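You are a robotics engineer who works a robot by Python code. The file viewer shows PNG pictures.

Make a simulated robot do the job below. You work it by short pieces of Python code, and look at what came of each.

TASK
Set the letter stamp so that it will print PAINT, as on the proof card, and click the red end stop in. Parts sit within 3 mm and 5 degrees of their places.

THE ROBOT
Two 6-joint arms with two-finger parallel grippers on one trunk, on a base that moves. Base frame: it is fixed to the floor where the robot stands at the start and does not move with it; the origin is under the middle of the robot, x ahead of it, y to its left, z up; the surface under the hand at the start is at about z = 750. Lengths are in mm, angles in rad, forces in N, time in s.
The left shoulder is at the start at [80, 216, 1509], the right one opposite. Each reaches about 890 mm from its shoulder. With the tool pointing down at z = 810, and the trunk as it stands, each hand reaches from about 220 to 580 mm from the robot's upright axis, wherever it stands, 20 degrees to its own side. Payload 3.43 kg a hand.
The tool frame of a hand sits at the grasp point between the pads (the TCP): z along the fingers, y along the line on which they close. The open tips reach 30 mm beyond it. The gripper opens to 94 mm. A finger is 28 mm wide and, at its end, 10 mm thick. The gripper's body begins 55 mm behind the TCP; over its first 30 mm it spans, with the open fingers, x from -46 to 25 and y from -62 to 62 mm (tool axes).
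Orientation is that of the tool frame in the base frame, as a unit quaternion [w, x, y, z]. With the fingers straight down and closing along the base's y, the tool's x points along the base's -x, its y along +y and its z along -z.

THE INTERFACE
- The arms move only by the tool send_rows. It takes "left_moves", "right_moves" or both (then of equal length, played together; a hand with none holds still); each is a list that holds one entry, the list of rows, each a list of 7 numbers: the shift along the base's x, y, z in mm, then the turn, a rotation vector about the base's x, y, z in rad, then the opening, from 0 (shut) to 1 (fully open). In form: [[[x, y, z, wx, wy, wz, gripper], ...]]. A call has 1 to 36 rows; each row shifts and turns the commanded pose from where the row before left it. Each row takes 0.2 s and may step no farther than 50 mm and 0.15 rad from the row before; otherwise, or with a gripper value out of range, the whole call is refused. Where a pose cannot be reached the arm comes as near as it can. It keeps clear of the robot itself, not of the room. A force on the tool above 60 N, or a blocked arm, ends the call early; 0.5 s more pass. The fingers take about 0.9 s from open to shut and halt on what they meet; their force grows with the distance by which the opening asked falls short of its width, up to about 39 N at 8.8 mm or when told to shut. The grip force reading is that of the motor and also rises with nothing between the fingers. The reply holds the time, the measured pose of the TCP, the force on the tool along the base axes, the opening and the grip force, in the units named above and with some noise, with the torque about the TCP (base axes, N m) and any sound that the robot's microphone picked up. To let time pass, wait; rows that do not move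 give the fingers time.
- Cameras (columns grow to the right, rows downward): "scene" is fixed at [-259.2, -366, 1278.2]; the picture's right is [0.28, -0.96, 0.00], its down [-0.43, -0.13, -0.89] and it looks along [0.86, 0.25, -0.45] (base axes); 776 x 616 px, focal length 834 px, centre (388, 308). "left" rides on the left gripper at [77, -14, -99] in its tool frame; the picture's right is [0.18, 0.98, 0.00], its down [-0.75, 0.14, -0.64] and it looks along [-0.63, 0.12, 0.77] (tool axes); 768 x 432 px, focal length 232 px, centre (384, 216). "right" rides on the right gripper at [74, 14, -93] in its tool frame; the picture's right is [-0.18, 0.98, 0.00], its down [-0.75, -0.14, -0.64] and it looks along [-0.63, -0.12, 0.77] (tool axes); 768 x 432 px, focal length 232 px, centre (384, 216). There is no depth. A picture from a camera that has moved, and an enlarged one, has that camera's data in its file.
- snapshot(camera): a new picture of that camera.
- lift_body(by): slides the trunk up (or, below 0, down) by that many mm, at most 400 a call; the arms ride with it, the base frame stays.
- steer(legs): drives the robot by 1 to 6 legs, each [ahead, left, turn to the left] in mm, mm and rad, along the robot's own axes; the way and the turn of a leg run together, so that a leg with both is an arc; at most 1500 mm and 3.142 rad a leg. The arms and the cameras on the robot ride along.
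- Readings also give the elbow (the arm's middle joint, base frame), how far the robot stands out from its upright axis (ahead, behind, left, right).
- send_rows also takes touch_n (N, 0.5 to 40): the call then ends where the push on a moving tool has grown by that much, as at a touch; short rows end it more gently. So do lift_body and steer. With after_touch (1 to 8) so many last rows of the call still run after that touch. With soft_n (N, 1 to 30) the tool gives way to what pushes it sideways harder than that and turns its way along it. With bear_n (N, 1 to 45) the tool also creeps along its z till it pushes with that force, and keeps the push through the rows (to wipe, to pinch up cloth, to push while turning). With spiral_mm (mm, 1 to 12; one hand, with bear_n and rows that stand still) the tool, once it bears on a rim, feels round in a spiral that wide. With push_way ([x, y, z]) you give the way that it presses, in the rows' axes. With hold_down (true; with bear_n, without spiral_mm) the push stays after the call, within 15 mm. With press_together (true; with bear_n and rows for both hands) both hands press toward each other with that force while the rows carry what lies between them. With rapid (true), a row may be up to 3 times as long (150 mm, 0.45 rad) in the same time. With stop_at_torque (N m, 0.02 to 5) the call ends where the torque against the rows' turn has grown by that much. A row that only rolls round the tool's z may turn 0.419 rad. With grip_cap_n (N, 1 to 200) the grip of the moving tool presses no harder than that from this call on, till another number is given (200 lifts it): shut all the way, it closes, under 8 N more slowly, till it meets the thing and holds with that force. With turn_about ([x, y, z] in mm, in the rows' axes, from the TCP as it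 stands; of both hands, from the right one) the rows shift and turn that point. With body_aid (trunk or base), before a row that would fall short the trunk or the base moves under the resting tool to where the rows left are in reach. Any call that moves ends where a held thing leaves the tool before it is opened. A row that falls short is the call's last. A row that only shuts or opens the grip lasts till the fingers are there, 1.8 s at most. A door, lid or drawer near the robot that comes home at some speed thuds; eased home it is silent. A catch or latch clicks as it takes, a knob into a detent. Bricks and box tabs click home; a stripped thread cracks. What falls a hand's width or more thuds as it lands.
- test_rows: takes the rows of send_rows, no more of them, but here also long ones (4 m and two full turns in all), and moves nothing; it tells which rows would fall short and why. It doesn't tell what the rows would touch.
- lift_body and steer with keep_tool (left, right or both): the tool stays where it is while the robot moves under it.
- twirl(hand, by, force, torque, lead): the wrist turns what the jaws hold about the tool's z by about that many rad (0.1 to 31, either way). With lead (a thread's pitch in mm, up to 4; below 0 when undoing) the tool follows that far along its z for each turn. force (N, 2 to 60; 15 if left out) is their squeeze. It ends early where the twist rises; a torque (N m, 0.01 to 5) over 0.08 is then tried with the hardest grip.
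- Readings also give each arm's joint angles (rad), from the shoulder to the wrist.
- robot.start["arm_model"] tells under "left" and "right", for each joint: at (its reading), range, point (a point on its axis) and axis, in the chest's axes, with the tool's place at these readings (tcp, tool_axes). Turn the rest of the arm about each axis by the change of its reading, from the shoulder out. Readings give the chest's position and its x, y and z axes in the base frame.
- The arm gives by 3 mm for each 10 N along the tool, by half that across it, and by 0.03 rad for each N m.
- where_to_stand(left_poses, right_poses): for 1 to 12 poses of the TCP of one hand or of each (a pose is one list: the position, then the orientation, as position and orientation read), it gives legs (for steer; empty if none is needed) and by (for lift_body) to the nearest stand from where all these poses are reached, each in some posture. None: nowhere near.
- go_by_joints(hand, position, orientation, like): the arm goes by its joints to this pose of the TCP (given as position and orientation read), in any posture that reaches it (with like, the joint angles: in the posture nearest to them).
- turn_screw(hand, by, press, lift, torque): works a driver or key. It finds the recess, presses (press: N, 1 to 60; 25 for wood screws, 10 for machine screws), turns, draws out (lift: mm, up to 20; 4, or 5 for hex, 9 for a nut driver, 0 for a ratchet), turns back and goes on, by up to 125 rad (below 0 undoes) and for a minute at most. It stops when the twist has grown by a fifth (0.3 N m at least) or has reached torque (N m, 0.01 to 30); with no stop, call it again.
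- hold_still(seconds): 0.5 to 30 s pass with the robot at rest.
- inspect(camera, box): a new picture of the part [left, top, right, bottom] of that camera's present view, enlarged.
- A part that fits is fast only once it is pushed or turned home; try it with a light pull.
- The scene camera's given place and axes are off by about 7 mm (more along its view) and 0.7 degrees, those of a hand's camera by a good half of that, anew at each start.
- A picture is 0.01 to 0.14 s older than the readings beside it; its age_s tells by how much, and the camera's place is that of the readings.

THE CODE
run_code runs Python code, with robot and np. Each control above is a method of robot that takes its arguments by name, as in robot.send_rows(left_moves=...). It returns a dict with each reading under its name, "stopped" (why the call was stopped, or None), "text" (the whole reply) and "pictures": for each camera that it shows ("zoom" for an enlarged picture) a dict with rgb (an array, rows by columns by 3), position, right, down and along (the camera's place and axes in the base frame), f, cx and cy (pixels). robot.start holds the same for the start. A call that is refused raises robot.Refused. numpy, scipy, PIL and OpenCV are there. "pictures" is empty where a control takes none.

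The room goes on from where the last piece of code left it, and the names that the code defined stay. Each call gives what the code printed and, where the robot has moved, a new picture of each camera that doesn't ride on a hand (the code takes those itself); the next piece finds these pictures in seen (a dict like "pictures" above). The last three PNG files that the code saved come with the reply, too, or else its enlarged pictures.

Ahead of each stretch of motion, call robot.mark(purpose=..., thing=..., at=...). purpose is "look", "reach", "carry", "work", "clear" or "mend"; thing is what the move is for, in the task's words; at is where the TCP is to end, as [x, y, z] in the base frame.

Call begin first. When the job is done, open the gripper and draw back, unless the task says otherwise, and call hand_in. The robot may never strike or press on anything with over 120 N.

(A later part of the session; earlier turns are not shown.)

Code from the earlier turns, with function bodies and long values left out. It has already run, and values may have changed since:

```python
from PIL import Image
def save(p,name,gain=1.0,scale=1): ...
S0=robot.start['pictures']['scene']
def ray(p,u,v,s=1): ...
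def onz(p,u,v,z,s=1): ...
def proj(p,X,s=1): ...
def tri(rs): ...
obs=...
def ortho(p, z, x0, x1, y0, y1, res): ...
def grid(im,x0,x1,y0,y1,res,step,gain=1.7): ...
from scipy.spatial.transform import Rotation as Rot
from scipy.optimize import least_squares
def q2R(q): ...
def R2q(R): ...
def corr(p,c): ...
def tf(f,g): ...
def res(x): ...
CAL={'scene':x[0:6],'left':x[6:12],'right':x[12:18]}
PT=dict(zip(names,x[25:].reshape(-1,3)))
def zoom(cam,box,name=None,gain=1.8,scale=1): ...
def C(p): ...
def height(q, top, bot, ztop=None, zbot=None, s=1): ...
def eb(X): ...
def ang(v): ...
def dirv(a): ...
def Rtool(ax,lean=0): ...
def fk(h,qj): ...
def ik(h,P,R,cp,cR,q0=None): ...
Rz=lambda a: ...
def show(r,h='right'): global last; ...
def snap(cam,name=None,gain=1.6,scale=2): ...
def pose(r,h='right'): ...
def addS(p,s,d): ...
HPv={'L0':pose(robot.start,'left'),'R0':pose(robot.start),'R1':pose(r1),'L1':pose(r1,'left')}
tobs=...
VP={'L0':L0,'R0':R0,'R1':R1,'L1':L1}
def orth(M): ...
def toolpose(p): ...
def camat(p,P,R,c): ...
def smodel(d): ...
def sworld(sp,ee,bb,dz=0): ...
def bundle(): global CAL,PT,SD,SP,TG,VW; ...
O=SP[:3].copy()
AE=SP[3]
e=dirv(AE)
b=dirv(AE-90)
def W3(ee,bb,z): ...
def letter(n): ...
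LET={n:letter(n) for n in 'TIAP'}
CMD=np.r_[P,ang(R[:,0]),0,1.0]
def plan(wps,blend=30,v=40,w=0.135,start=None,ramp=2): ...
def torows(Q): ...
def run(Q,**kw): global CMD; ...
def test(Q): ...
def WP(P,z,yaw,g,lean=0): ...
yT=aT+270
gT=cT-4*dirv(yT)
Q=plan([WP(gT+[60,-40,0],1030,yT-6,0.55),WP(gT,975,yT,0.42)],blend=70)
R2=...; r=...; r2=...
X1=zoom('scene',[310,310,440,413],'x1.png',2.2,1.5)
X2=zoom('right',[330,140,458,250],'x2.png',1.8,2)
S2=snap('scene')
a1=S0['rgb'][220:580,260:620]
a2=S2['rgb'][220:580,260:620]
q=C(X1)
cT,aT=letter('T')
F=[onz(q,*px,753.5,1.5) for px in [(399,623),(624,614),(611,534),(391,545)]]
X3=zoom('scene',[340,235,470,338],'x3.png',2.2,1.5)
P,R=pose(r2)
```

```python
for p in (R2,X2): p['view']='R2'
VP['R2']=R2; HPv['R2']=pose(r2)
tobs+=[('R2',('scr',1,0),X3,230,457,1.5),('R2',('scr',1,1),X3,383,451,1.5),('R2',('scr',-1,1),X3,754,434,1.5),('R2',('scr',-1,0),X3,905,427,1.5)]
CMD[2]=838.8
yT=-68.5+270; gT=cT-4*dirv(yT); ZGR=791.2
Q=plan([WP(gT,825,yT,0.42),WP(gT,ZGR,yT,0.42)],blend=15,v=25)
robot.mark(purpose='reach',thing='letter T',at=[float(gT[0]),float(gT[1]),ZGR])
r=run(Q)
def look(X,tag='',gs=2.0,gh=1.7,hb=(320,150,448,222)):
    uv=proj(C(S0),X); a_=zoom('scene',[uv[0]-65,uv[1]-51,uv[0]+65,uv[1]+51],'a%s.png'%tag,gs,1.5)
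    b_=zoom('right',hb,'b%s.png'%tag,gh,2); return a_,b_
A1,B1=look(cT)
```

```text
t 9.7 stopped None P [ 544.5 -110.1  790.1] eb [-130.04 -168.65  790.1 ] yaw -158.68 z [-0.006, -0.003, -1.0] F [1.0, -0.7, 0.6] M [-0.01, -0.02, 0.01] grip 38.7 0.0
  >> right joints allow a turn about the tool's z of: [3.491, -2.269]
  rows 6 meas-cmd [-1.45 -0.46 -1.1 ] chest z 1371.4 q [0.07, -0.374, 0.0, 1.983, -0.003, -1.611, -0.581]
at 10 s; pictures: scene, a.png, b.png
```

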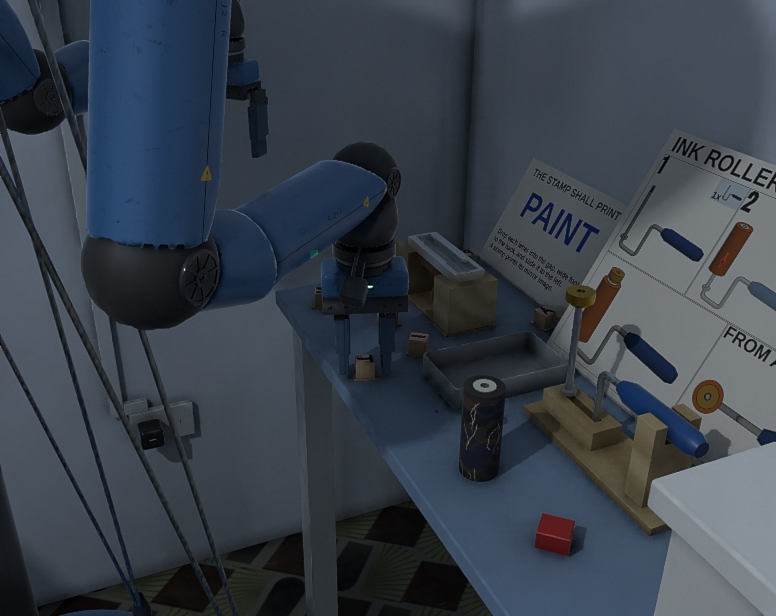

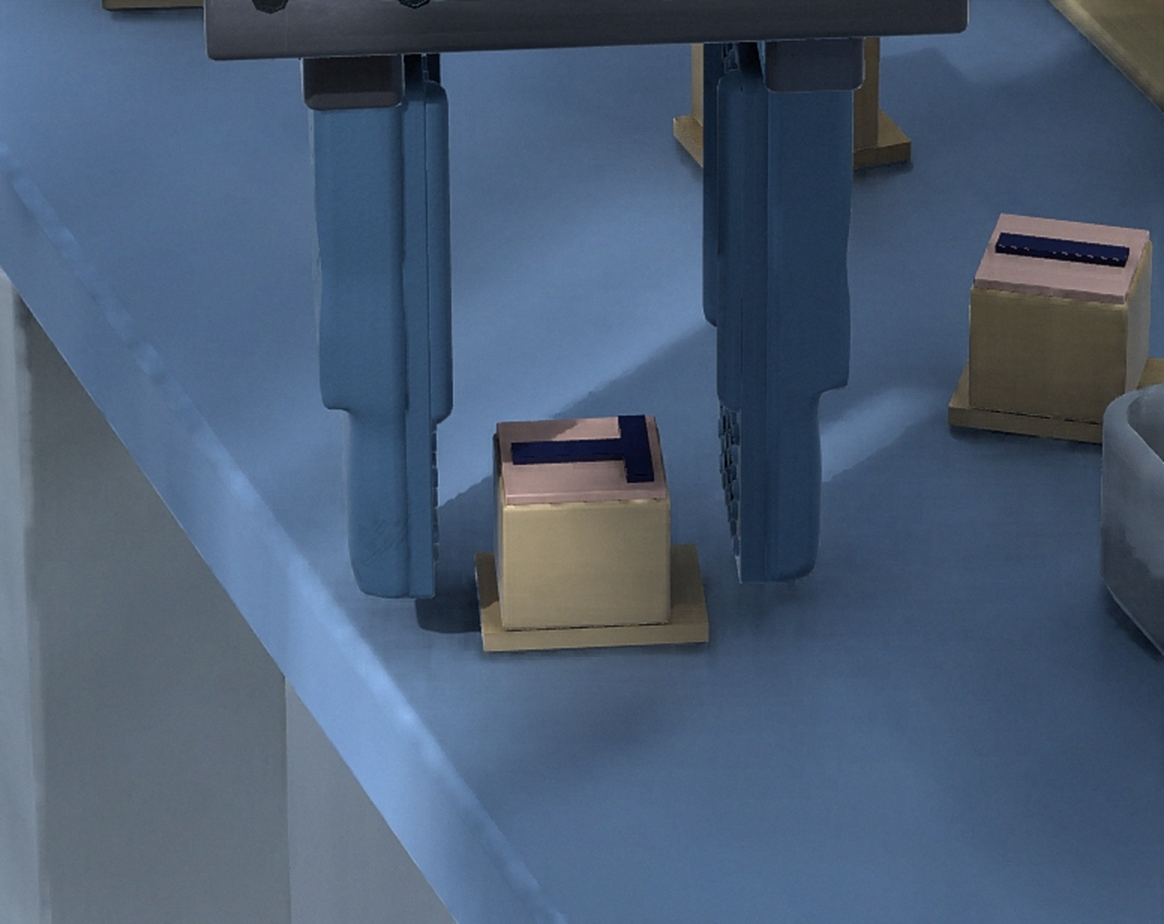

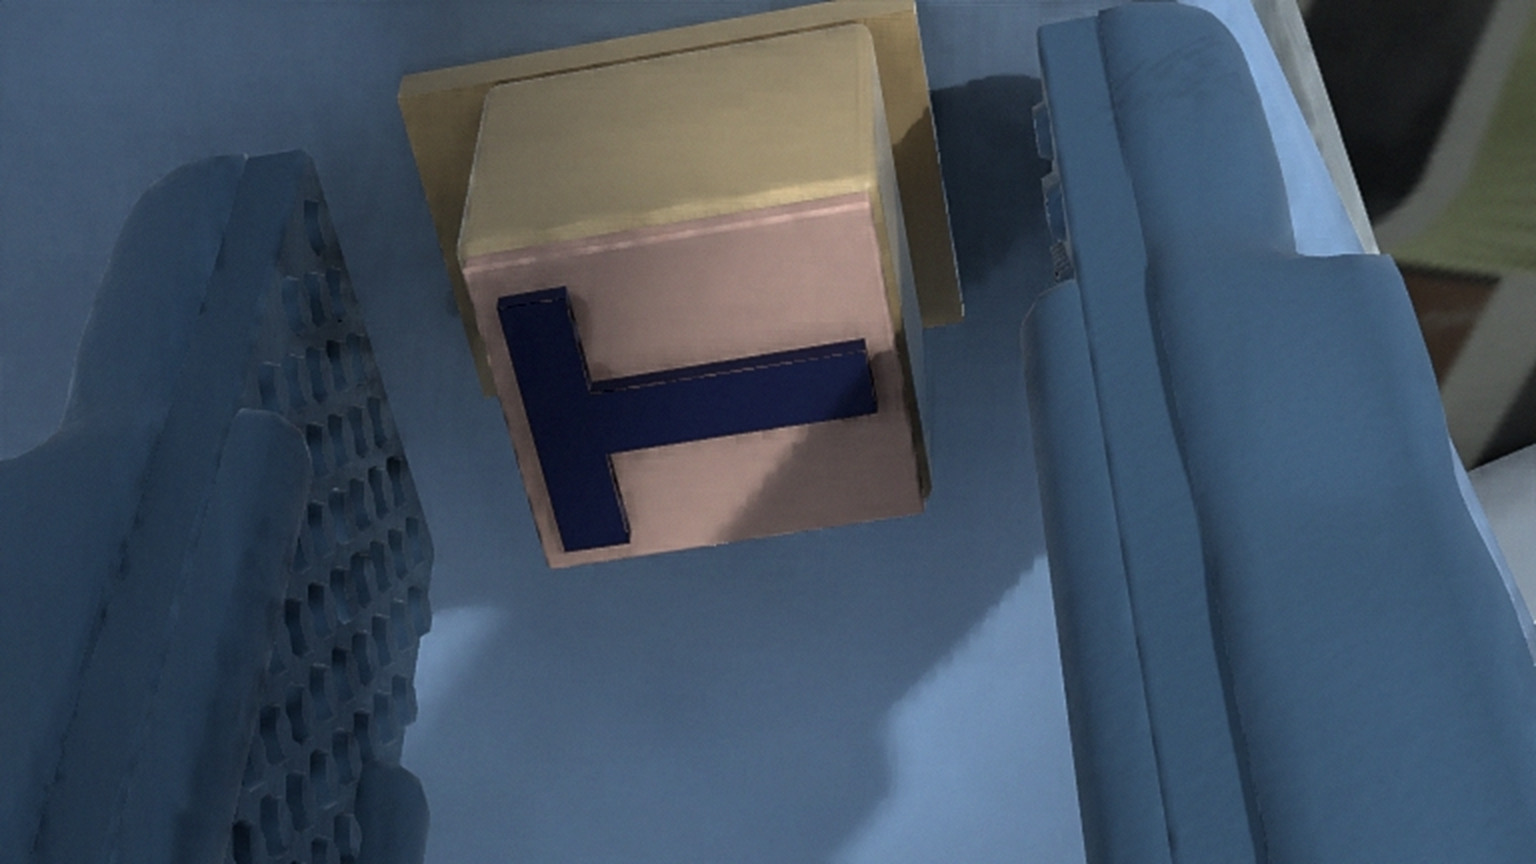

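```python
def toolcam(p): return camat(p,np.zeros(3),np.eye(3),CAL[p['cam']])
# letter model: l along lead(e), t along top(b), z up from bottom; origin body centre
LM={'a':(-9.4,-10.45,23.5),'b':(-9.4,10.45,23.5),'c':(9.4,10.45,23.5),'d':(9.4,-10.45,23.5),
'fa':(-9.9,-13.45,3),'fb':(-9.9,16.05,3),'fc':(9.9,16.05,3),'fd':(9.9,-13.45,3),'ga':(-9.9,-13.45,0),'gb':(-9.9,16.05,0),'gc':(9.9,16.05,0),'gd':(9.9,-13.45,0)}
B1['view']='R3'; VP['R3']=B1; HPv['R3']=pose(r)
for k,px,py in zip('abcd',[(421,486),(581,480),(571,405),(412,412)],[(868,205),(467,273),(551,568),(924,511)]): obs['T2_'+k]=[(X1,*px,1.5),(B1,*py,2)]
obs['T2_fb']=[(X1,624,614,1.5),(B1,399,96,2)]; obs['T2_fc']=[(X1,611,534,1.5),(B1,485,399,2)]; obs['T2_fd']=[(X1,391,545,1.5),(B1,963,321,2)]; obs['T2_fa']=[(X1,399,623,1.5),(B1,916,8,2)]
obs['T2_ga']=[(X1,400,642,1.5),(X2,1108,211,2)]
bundle()
for k in PT:
    if k.startswith('T2'): print(k,PT[k],VW['R3'][1].T@(PT[k]-VW['R3'][0]))
print(VW['R3'][0],CMD)
P,R=VW['R3']; print([proj(C(A1),P+R@np.array([13.8,s_*(38.7/2+.75),30]),1.5) for s_ in(1,-1)],[proj(toolcam(B1),np.array([13.8,s_*(38.7/2+.75),30]),2) for s_ in(1,-1)])
```

```text
scene [0.18 1.83 0.51] [-0.5   0.36 -0.29]
left [-2.87 -0.12 -8.24] [-0.04  0.27 -0.  ]
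right [  2.86   6.2  -16.36] [-0.01  0.05 -0.34]
tool [ 13.77  47.82  30.1   24.39  39.32  21.57 -64.06] rms 0.7206992370473879 3.80874584595396 
stamp [ 752.75 -156.25  829.52   39.6 ] [ 69.94  21.92  64.69  15.17 -35.42 -29.21 -12.42  10.03]
{'L0': array([-0.21,  0.29, -0.46, -0.01,  0.52,  1.07]), 'R0': array([ 0.07,  0.06,  0.24,  0.28, -0.36,  0.39]), 'R1': array([-0.5 ,  0.29,  0.26,  0.64, -0.42, -2.04]), 'L1': array([ 0.36,  0.5 , -0.58,  0.52, -0.33, -0.17]), 'R2': array([-0.17,  0.03, -0.1 , -0.37,  0.02, -0.12]), 'R3': array([ 0.22, -0.01,  0.36,  0.01, -0.03,  0.03])}
T2_a [ 530.06 -104.31  773.51] [11.89 10.38 17.06]
T2_b [ 538.02 -123.66  773.2 ] [ 11.52 -10.54  17.4 ]
T2_c [ 555.34 -116.81  773.46] [ -7.11 -10.46  17.05]
T2_d [547.45 -97.37 773.63] [-6.83 10.51 16.85]
T2_fb [ 538.96 -129.23  753.13] [ 12.57 -16.04  37.48]
T2_fc [ 558.13 -121.83  752.86] [ -7.98 -16.13  37.65]
T2_fd [547.16 -94.23 752.68] [-7.81 13.58 37.78]
T2_fa [ 528.03 -101.59  753.3 ] [12.69 13.68 37.27]
T2_ga [ 526.83 -102.12  751.24] [13.99 13.63 39.34]
[ 544.99 -109.59  790.52] [ 545.95 -109.64  791.2   201.5     0.      0.42]
[array([438.25, 595.57]), array([745.84, 582.28])] [array([1037.34,   26.68]), array([307.23, 149.2 ])]
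at 10 s; pictures: none, as the robot has not moved
```

```python
_ls=least_squares
def least_squares(f,x0,**kw):
    if kw.get('max_nfev')==40: return _ls(f,x0,method='lm',x_scale='jac')
    return _ls(f,x0,**kw)
bundle()
O=SP[:3].copy(); AE=SP[3]; e=dirv(AE); b=dirv(AE-90); ZT=SP[2]
for k in PT:
    if k.startswith('T2'): print(k,PT[k],VW['R3'][1].T@(PT[k]-VW['R3'][0]))
def grip(g,**kw):
    Q=np.array([CMD,CMD]); Q[1,5]=g; return run(Q,**kw)
r=grip(0,grip_cap_n=25)
HB=(316,138,444,210)
A2,B2=look(cT,hb=HB)
```

```text
scene [0.28 1.52 0.4 ] [-0.51  0.37 -0.29]
left [-2.84 -0.09 -8.3 ] [-0.02  0.25  0.01]
right [  2.89   6.25 -16.41] [ 0.03  0.03 -0.36]
tool [ 13.79  47.84  30.1   24.39  39.32  21.57 -64.09] rms 0.5931471139253403 2.651955856853571 
stamp [ 752.11 -156.68  829.88   39.7 ] [ 69.64  21.92  64.49  15.15 -34.81 -29.24 -12.43  10.32]
{'L0': array([-0.04,  0.16, -0.39,  0.17, -0.22,  0.35]), 'R0': array([ 0.25, -0.1 ,  0.35,  0.55, -0.59,  0.15]), 'R1': array([-0.2 ,  0.16,  0.26,  0.33,  0.46, -0.62]), 'L1': array([-0.12,  0.15, -0.19,  0.44,  0.2 , -0.4 ]), 'R2': array([-0.  , -0.1 , -0.07, -0.25, -0.  , -0.11]), 'R3': array([ 0.12, -0.27,  0.06, -0.01, -0.  , -0.01])}
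T2_a [ 529.53 -104.71  773.95] [12.35 10.41 16.32]
T2_b [ 537.44 -123.96  773.66] [ 11.99 -10.4   16.64]
T2_c [ 554.55 -117.16  774.05] [ -6.43 -10.29  16.15]
T2_d [546.77 -97.82 774.14] [-6.21 10.55 16.04]
T2_fb [ 538.45 -129.52  753.56] [ 12.97 -15.91  36.75]
T2_fc [ 557.42 -122.15  753.42] [ -7.39 -15.96  36.79]
T2_fd [546.55 -94.68 753.17] [-7.27 13.59 37.  ]
T2_fa [ 527.55 -102.    753.72] [13.1  13.69 36.55]
T2_ga [ 526.88 -102.32  751.29] [13.82 13.64 38.99]
t 11.3 stopped None P [ 544.9 -110.2  790.6] eb [-129.75 -168.11  790.6 ] yaw -158.68 z [0.004, -0.001, -1.0] F [-0.9, 0.0, 0.3] M [-0.02, 0.04, -0.02] grip 21.2 22.3
  >> right joints allow a turn about the tool's z of: [3.491, -2.269]
  rows 1 meas-cmd [-1.05 -0.56 -0.6 ] chest z 1371.4 q [0.073, -0.375, 0.0, 1.984, -0.002, -1.607, -0.585]
at 11 s; pictures: scene, a.png, b.png
```

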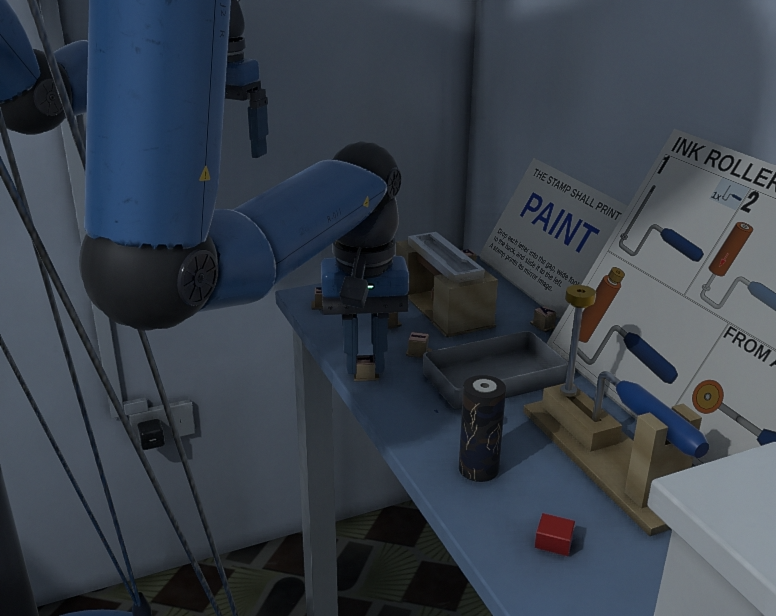

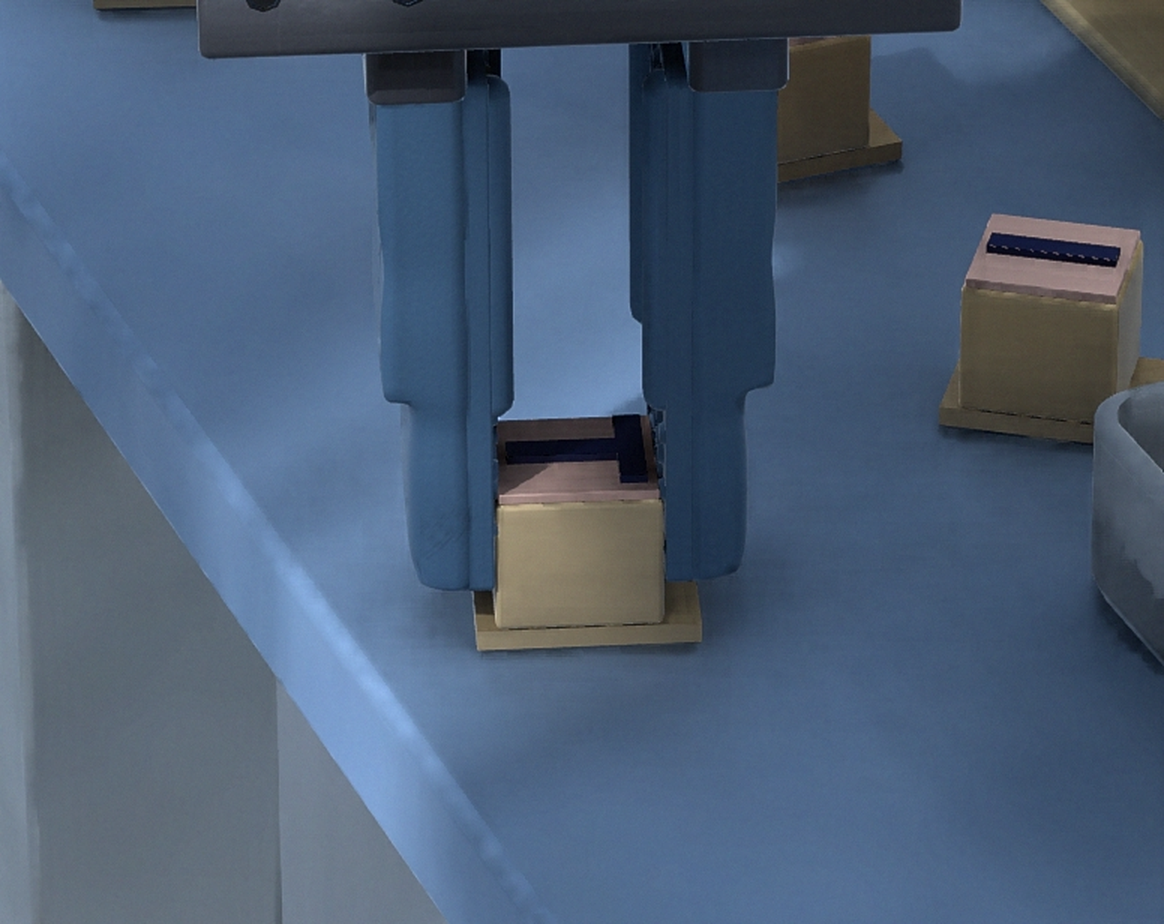

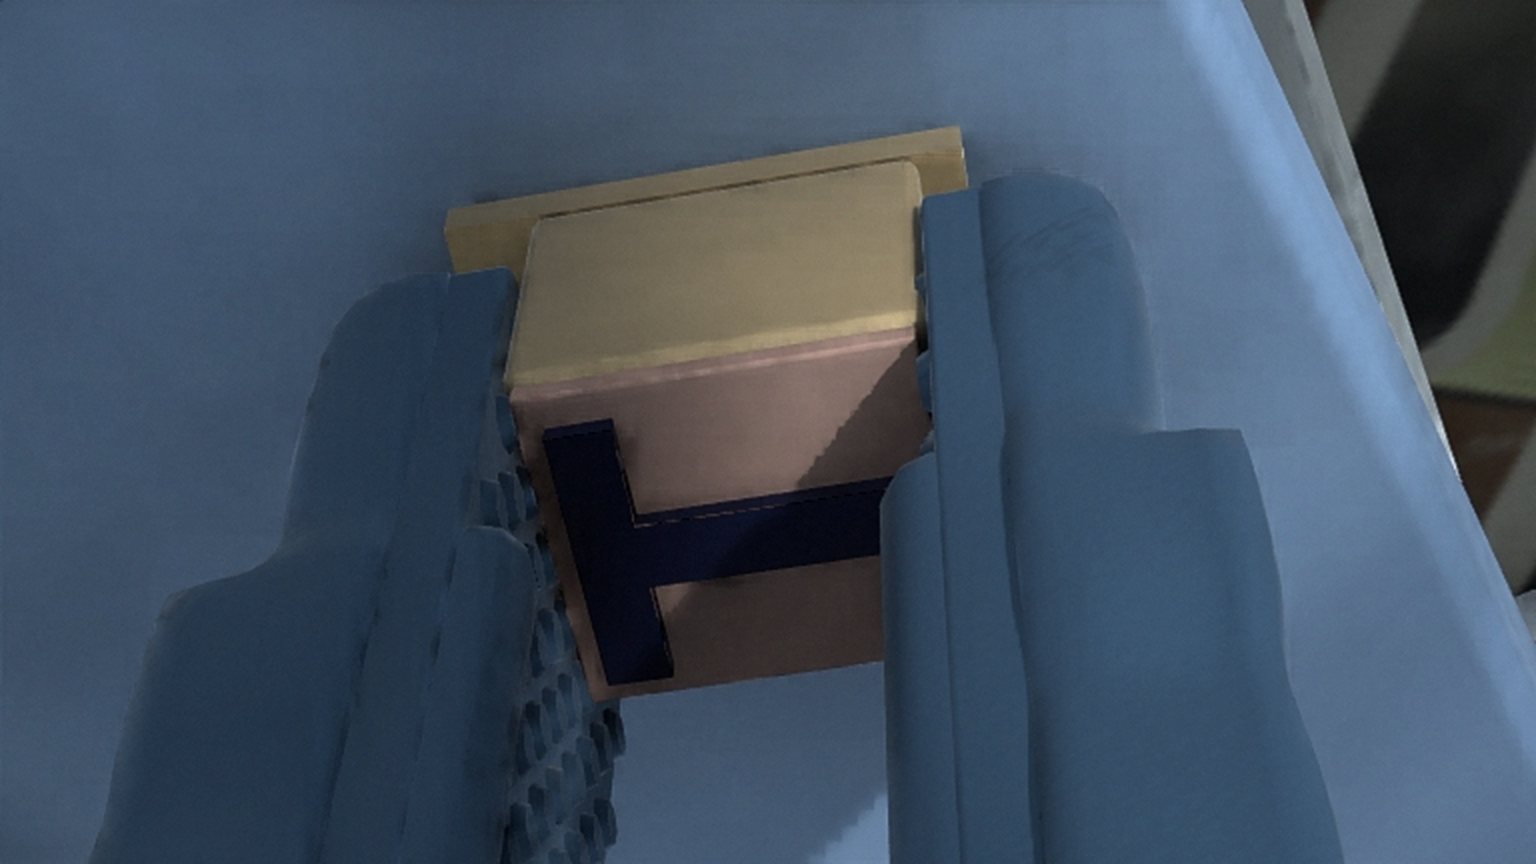

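```python
CMD[:3]+=[-0.7,-0.2,-0.6]
H=W3(-47.1,-1.2,873); yP=AE+180
Q=plan([WP(CMD,850,CMD[3]+3,0),WP(W3(-75,-55,0),893,yP-3,0),WP(H,889,yP,0),WP(H,873,yP,0)],blend=[40,30,10],v=38); test(Q)
robot.mark(purpose='carry',thing='letter T',at=[float(H[0]),float(H[1]),862])
r=run(Q)
HB2=(300,125,470,245)
A3,B3=look(W3(-35,0,832),hb=HB2); r4=r
B3b=zoom('right',HB,'c.png',1.7,2)
```

```text
9 every row is in reach
t 13.5 stopped None P [ 715.6 -184.6  873.1] eb [-45.92  -1.84 873.1 ] yaw -140.48 z [0.003, -0.003, -1.0] F [-0.2, 0.7, 0.5] M [0.02, 0.01, 0.02] grip 21.2 22.5
  >> right joints allow a turn about the tool's z of: [4.014, -1.92]
  rows 9 meas-cmd [0.5  1.24 0.1 ] chest z 1371.4 q [0.168, 0.148, 0.0, 1.726, -0.002, -1.873, -0.997]
at 13 s; pictures: scene, a.png, b.png, c.png
```

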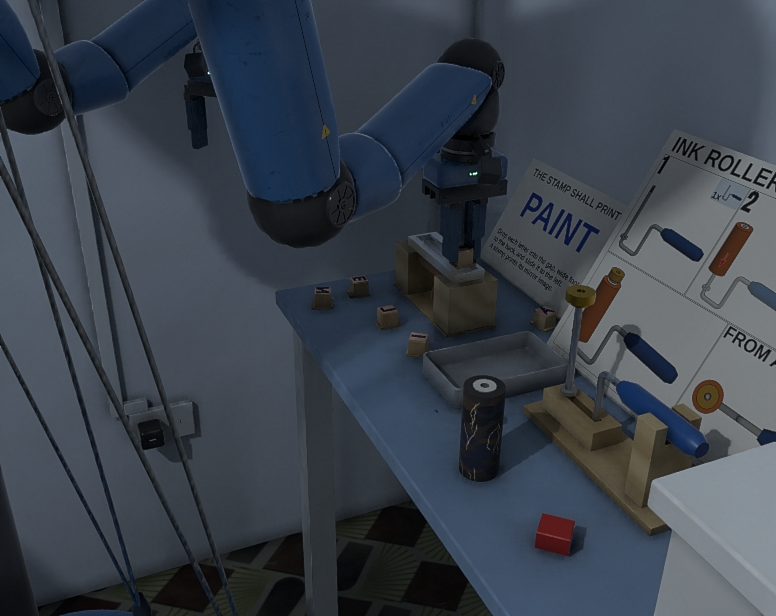

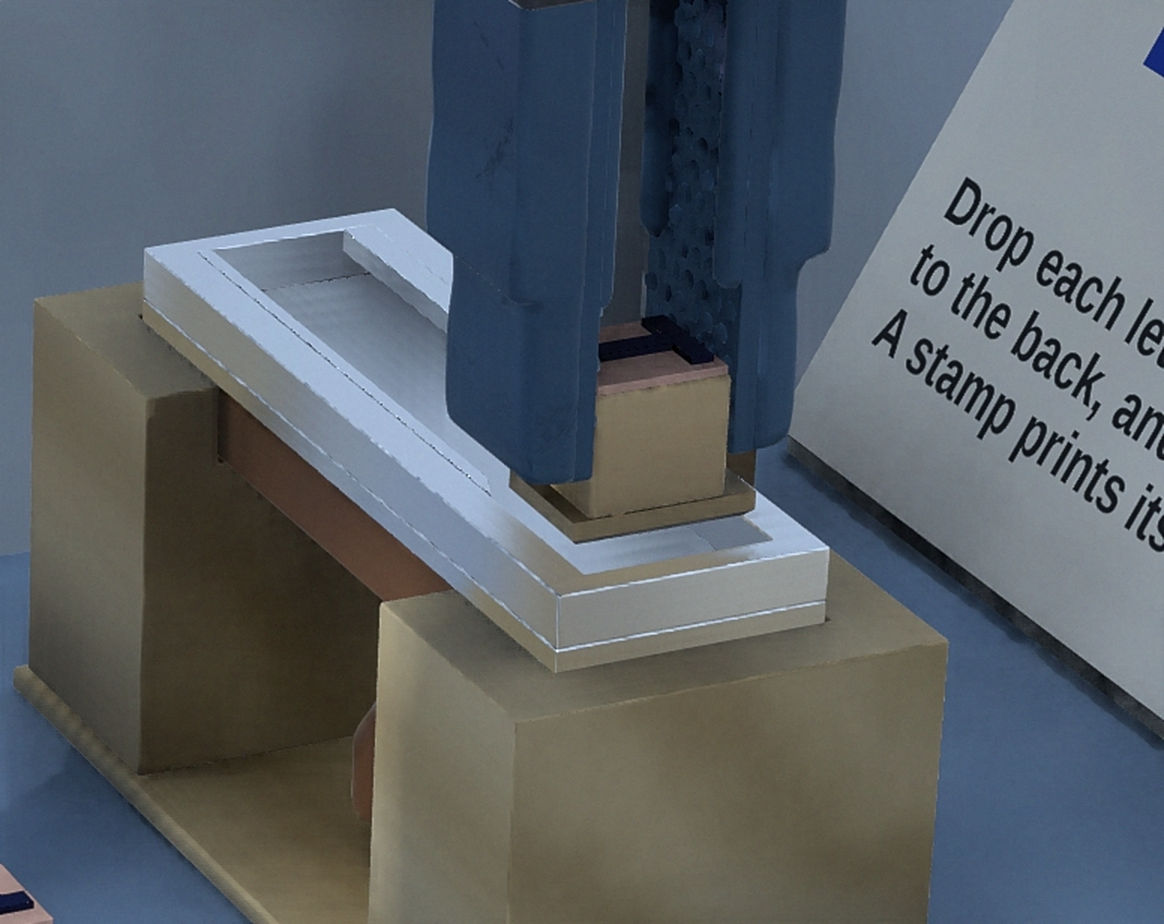

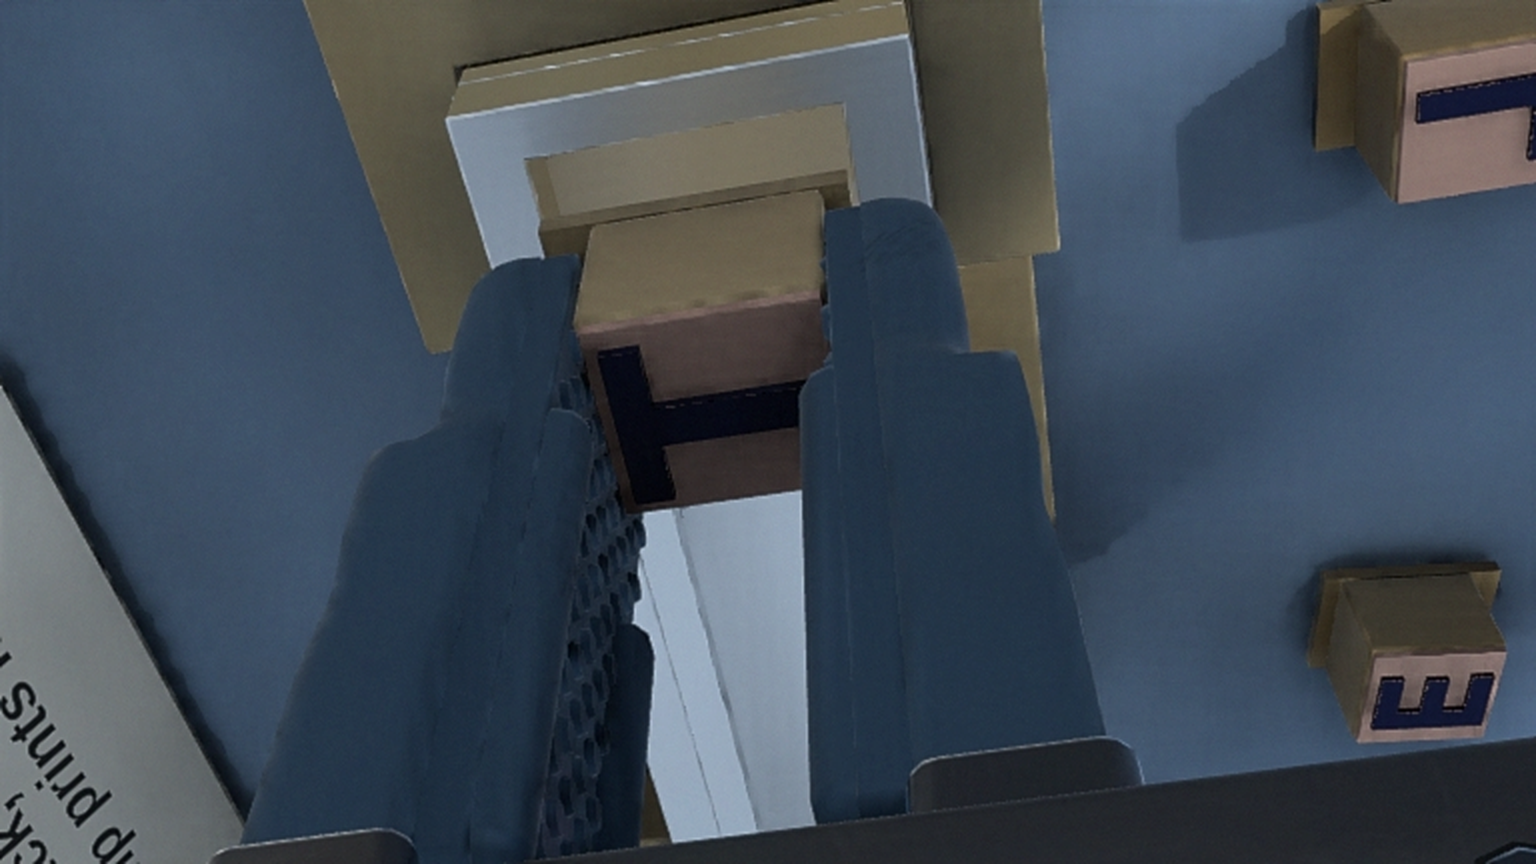

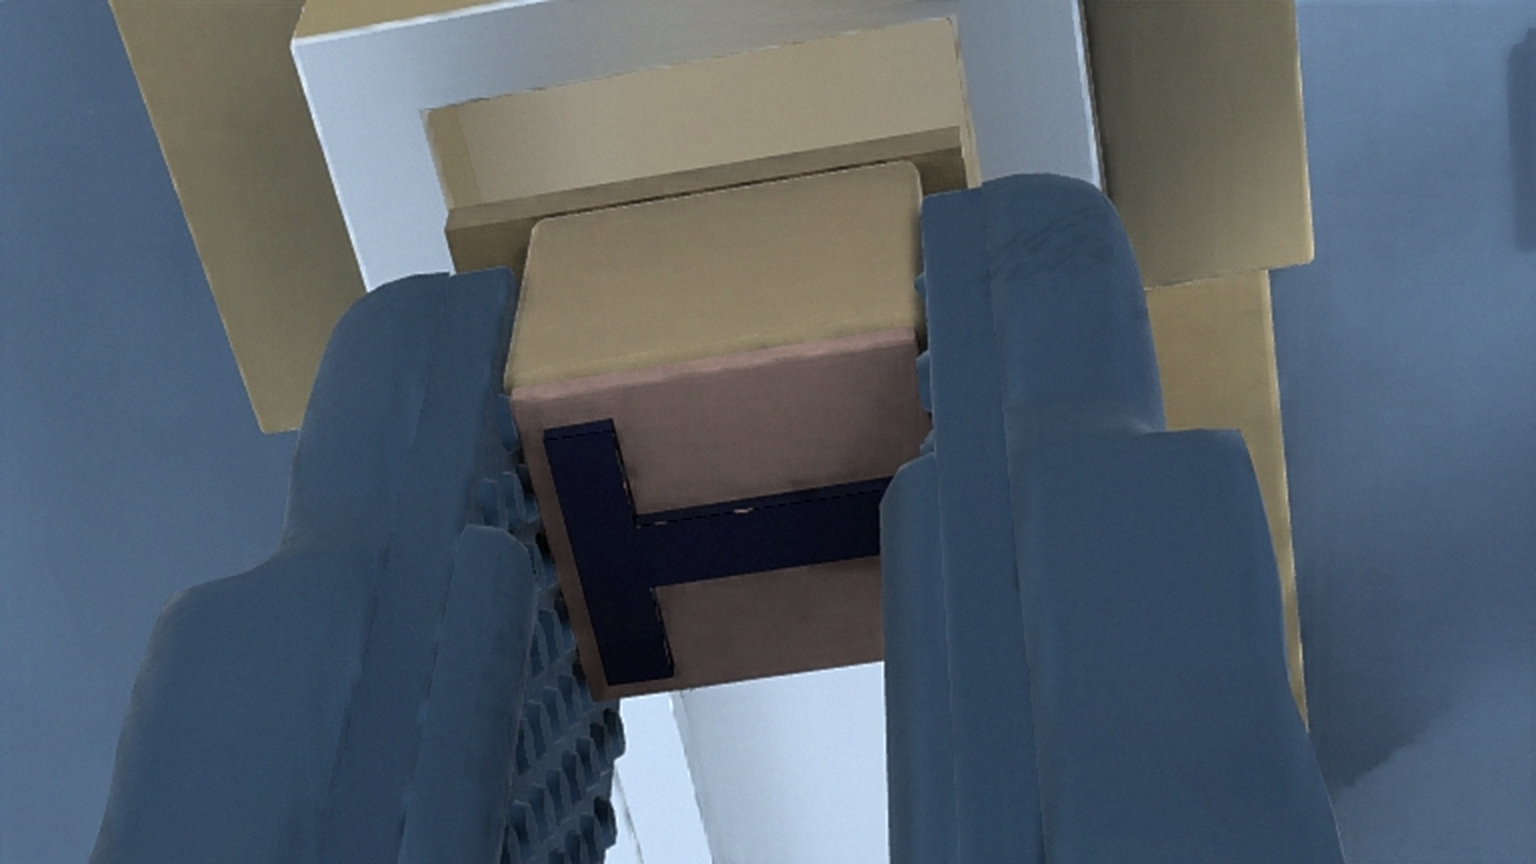

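```python
for p in (B3,B3b): p['view']='R4'
VP['R4']=B3; HPv['R4']=pose(r4)
addS(B3,2,{'fn':(908,36),'bn':(446,120),'gfn':(845,102),'gbn':(524,158)})
addS(B3b,2,{'bn':(291,42),'gfn':(955,15),'gbn':(420,109)})
addS(A3,1.5,{'fn':(558,595),'bn':(829,548),'ff':(144,248),'bf':(395,208),'gfn':(582,574),'gbn':(773,541)})
obs['T3_ga']=[(A3,575,543,1.5),(B3b,959,126,2)]; obs['T3_gb']=[(A3,755,510,1.5),(B3b,449,209,2)]
obs['T3_fa']=[(A3,575,523,1.5),(B3b,961,147,2)]; obs['T3_fb']=[(A3,756,491,1.5),(B3b,444,231,2)]
obs['T3_b']=[(A3,728,364,1.5),(B3b,512,405,2)]
bundle()
O=SP[:3].copy(); AE=SP[3]; e=dirv(AE); b=dirv(AE-90); ZT=SP[2]
for k in PT:
    if k.startswith('T3'): print(k,eb(PT[k]),VW['R4'][1].T@(PT[k]-VW['R4'][0]))
print(eb(VW['R4'][0]),ang(VW['R4'][1][:,0])+180,eb(CMD[:3]))
print(eb(onz(C(A3),510,487,PT['T3_ga'][2],1.5)))
```

```text
scene [0.1  1.67 0.47] [-0.5   0.38 -0.3 ]
left [-2.8  -0.12 -8.29] [-0.03  0.23  0.01]
right [  2.88   6.22 -16.38] [ 0.02  0.03 -0.36]
tool [ 13.79  47.84  30.09  24.42  39.31  21.56 -64.07] rms 0.6557458561626188 3.7837512400485593 
stamp [ 751.97 -156.8   830.04   39.69] [ 69.63  21.84  64.54  15.26 -34.77 -29.2  -12.42  10.32]
{'L0': array([-0.09,  0.12, -0.4 ,  0.13, -0.26,  0.37]), 'R0': array([ 0.18, -0.06,  0.43,  0.49, -0.47,  0.11]), 'R1': array([-0.37,  0.14,  0.39,  0.25,  0.48, -0.74]), 'L1': array([-0.16,  0.1 , -0.17,  0.35,  0.24, -0.44]), 'R2': array([ 0.02, -0.11, -0.02, -0.33, -0.01, -0.11]), 'R3': array([ 0.15, -0.32,  0.09, -0.02, -0.01, -0.01]), 'R4': array([ 0.29,  0.14, -0.31,  0.17, -0.05,  0.22])}
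T3_ga [-59.34 -14.53 832.73] [13.35 13.49 39.56]
T3_gb [-59.55  14.96 832.71] [ 13.48 -16.    39.7 ]
T3_fa [-59.49 -14.59 835.88] [13.5  13.53 36.41]
T3_fb [-59.65  14.88 835.76] [ 13.58 -15.93  36.65]
T3_b [-59.06   9.15 856.34] [ 13.01 -10.29  16.05]
[-46.    -1.17 872.34] 39.53003280219579 [-46.92  -1.2  873.  ]
[-38.88 -13.9  832.73]
at 13 s; pictures: none, as the robot has not moved
```

```python
def rel(de=0,db=0,dz=0,dyaw=0,g=None,base=None):
    w=(CMD if base is None else base).copy(); w[:3]+=de*e+db*b+[0,0,dz]; w[3]+=dyaw
    if g is not None: w[5]=g
    return w
Q=np.array([CMD,rel(0,-0.25,-1.5,0.25),rel(0,-0.25,-4.5,0.25),rel(0,-0.25,-8,0.25),rel(0,-0.25,-10.3,0.25)])
r=run(Q,touch_n=3)
A4,B4=look(W3(-35,0,832),hb=HB2)
```

```text
t 14.7 stopped stopped in row 3 (right hand): the force on the tool changed by as much as was asked; the commanded pose now lies on the row's line, as far along as the tool got P [ 715.2 -185.3  869.7] eb [-46.5   -1.55 869.7 ] yaw -140.01 z [0.001, -0.002, -1.0] F [0.2, 0.2, 0.7] M [-0.01, -0.03, -0.05] grip 21.2 22.6
  >> right joints allow a turn about the tool's z of: [4.014, -1.92]
  >> stopped in row 3 (right hand): the force on the tool changed by as much as was asked; the commanded pose now lies on the row's line, as far along as the tool got
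  rows 4 meas-cmd [0.26 0.35 7.  ] chest z 1371.4 q [0.168, 0.145, 0.0, 1.721, -0.002, -1.864, -1.005]
at 15 s; pictures: scene, a.png, b.png
```

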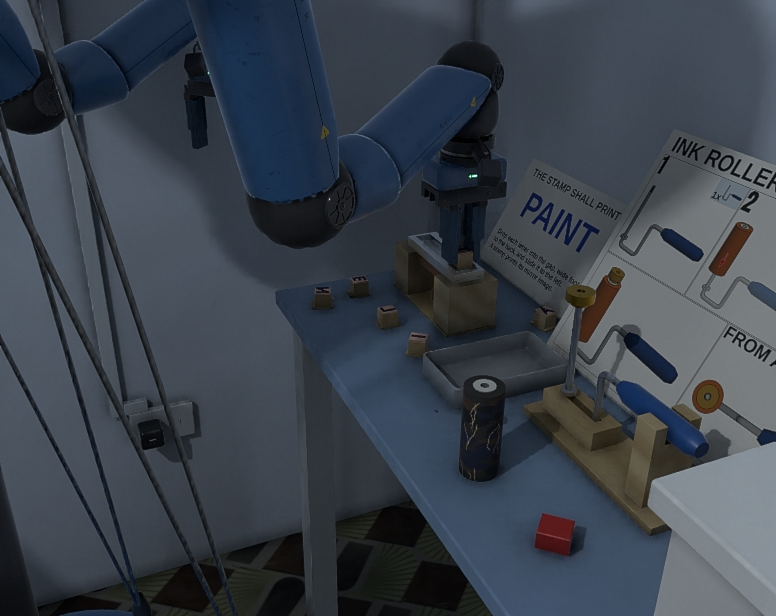

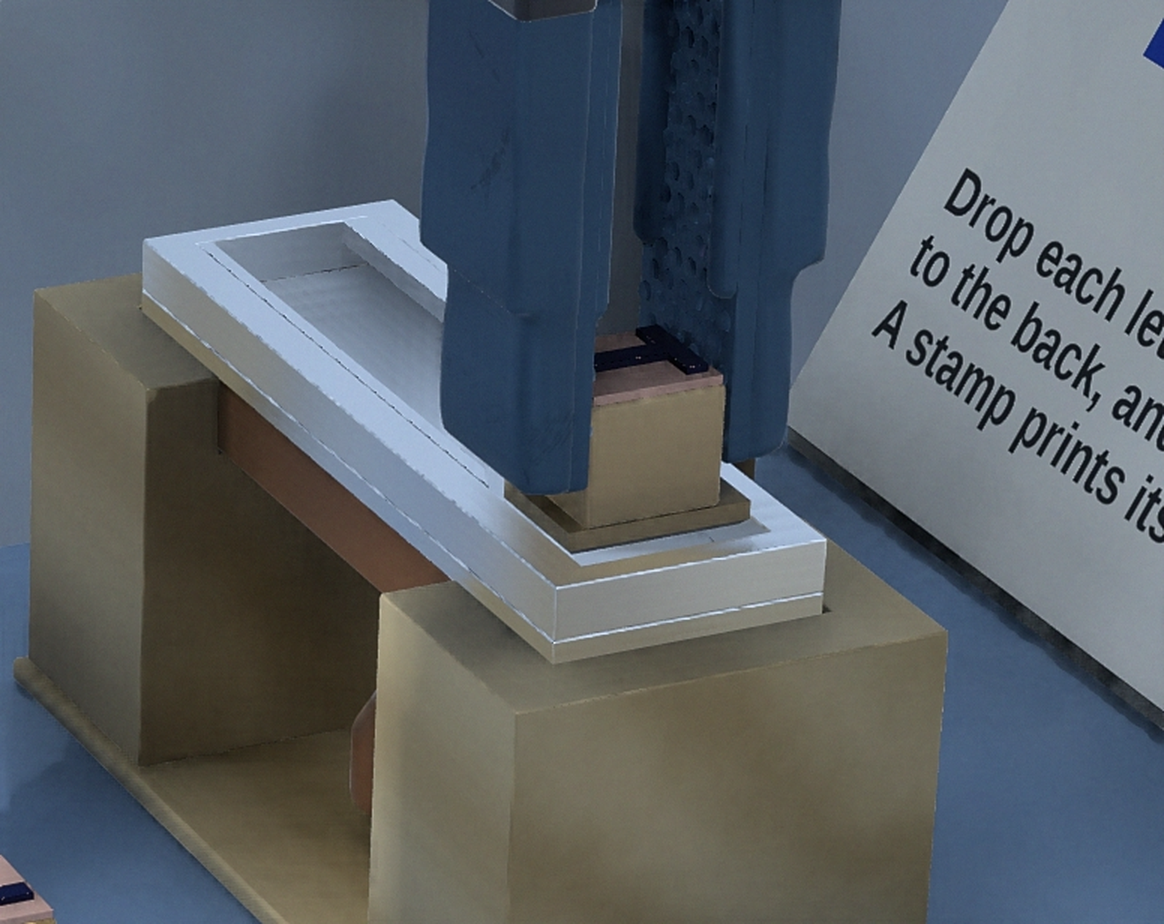

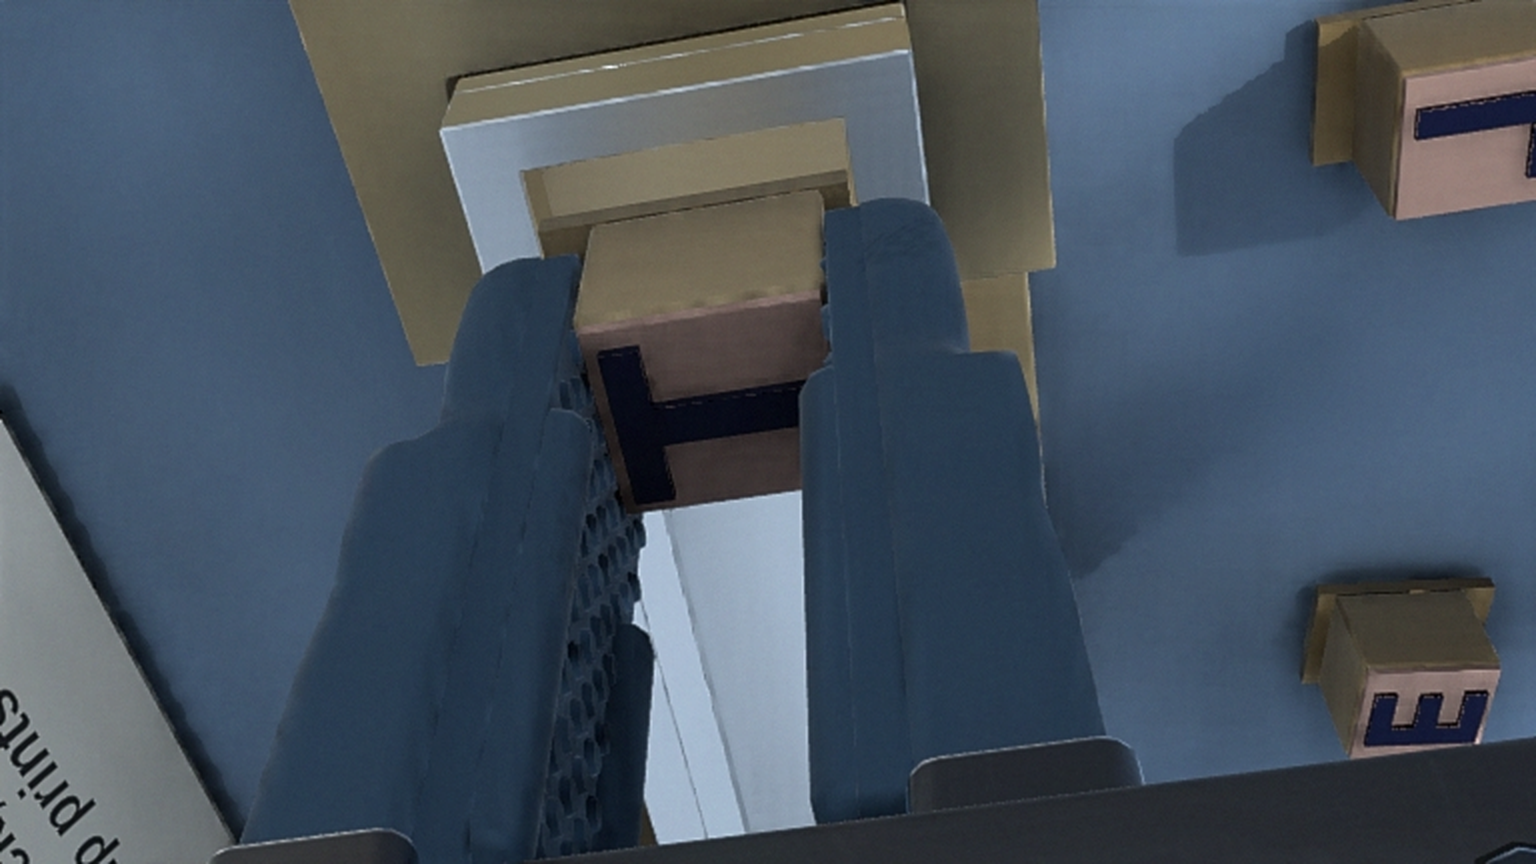

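```python
B4b=zoom('right',(316,130,444,202),'c.png',1.7,2)
im=Image.open('a.png').crop((470,420,870,680)).resize((1600,1040),Image.BICUBIC); im.save('a2.png')
def pnp(p,pts,s,fixz=None):
    # stamp pose in the tool frame (level), pts: name->px ; returns tool pose in stamp coords
    m=smodel(SD); P0,R0_=toolpose(p); y0=ang(R0_[:,0])
    def cam(x): return camat(p,W3(x[0],x[1],x[2]),Rtool(x[3],CMD[4]),CAL['right'])
    def f(x):
        q=cam(x); r_=[]
        for k,px in pts:
            if k in m: r_+=list(proj(q,W3(*m[k],ZT),s)-px)
            else:
                X=eb(onz(q,*px,ZT,s)); r_.append((X[1]-k)*8)
        if fixz: r_.append((x[2]-fixz)*3)
        return r_
    s_=_ls(f,np.r_[eb(P0),y0]); return s_.x,np.abs(s_.fun).max(),cam(s_.x)
for p,pts in ((B3,[('fn',(908,36)),('bn',(446,120)),('gfn',(845,102)),('gbn',(524,158)),(10.32,(757,828)),(15.15,(724,832))]),(B4,[('fn',(909,51)),('bn',(440,130)),('gfn',(846,117)),('gbn',(520,172)),(10.32,(747,830)),(15.15,(707,836))])):
    print(pnp(p,pts,2)[:2])
```

```text
(array([ -46.11,   -0.96,  872.61, -140.58]), np.float64(3.0684554988715718))
(array([ -46.17,   -1.27,  869.6 , -139.91]), np.float64(2.1104947514169226))
at 15 s; pictures: c.png, a2.png
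```

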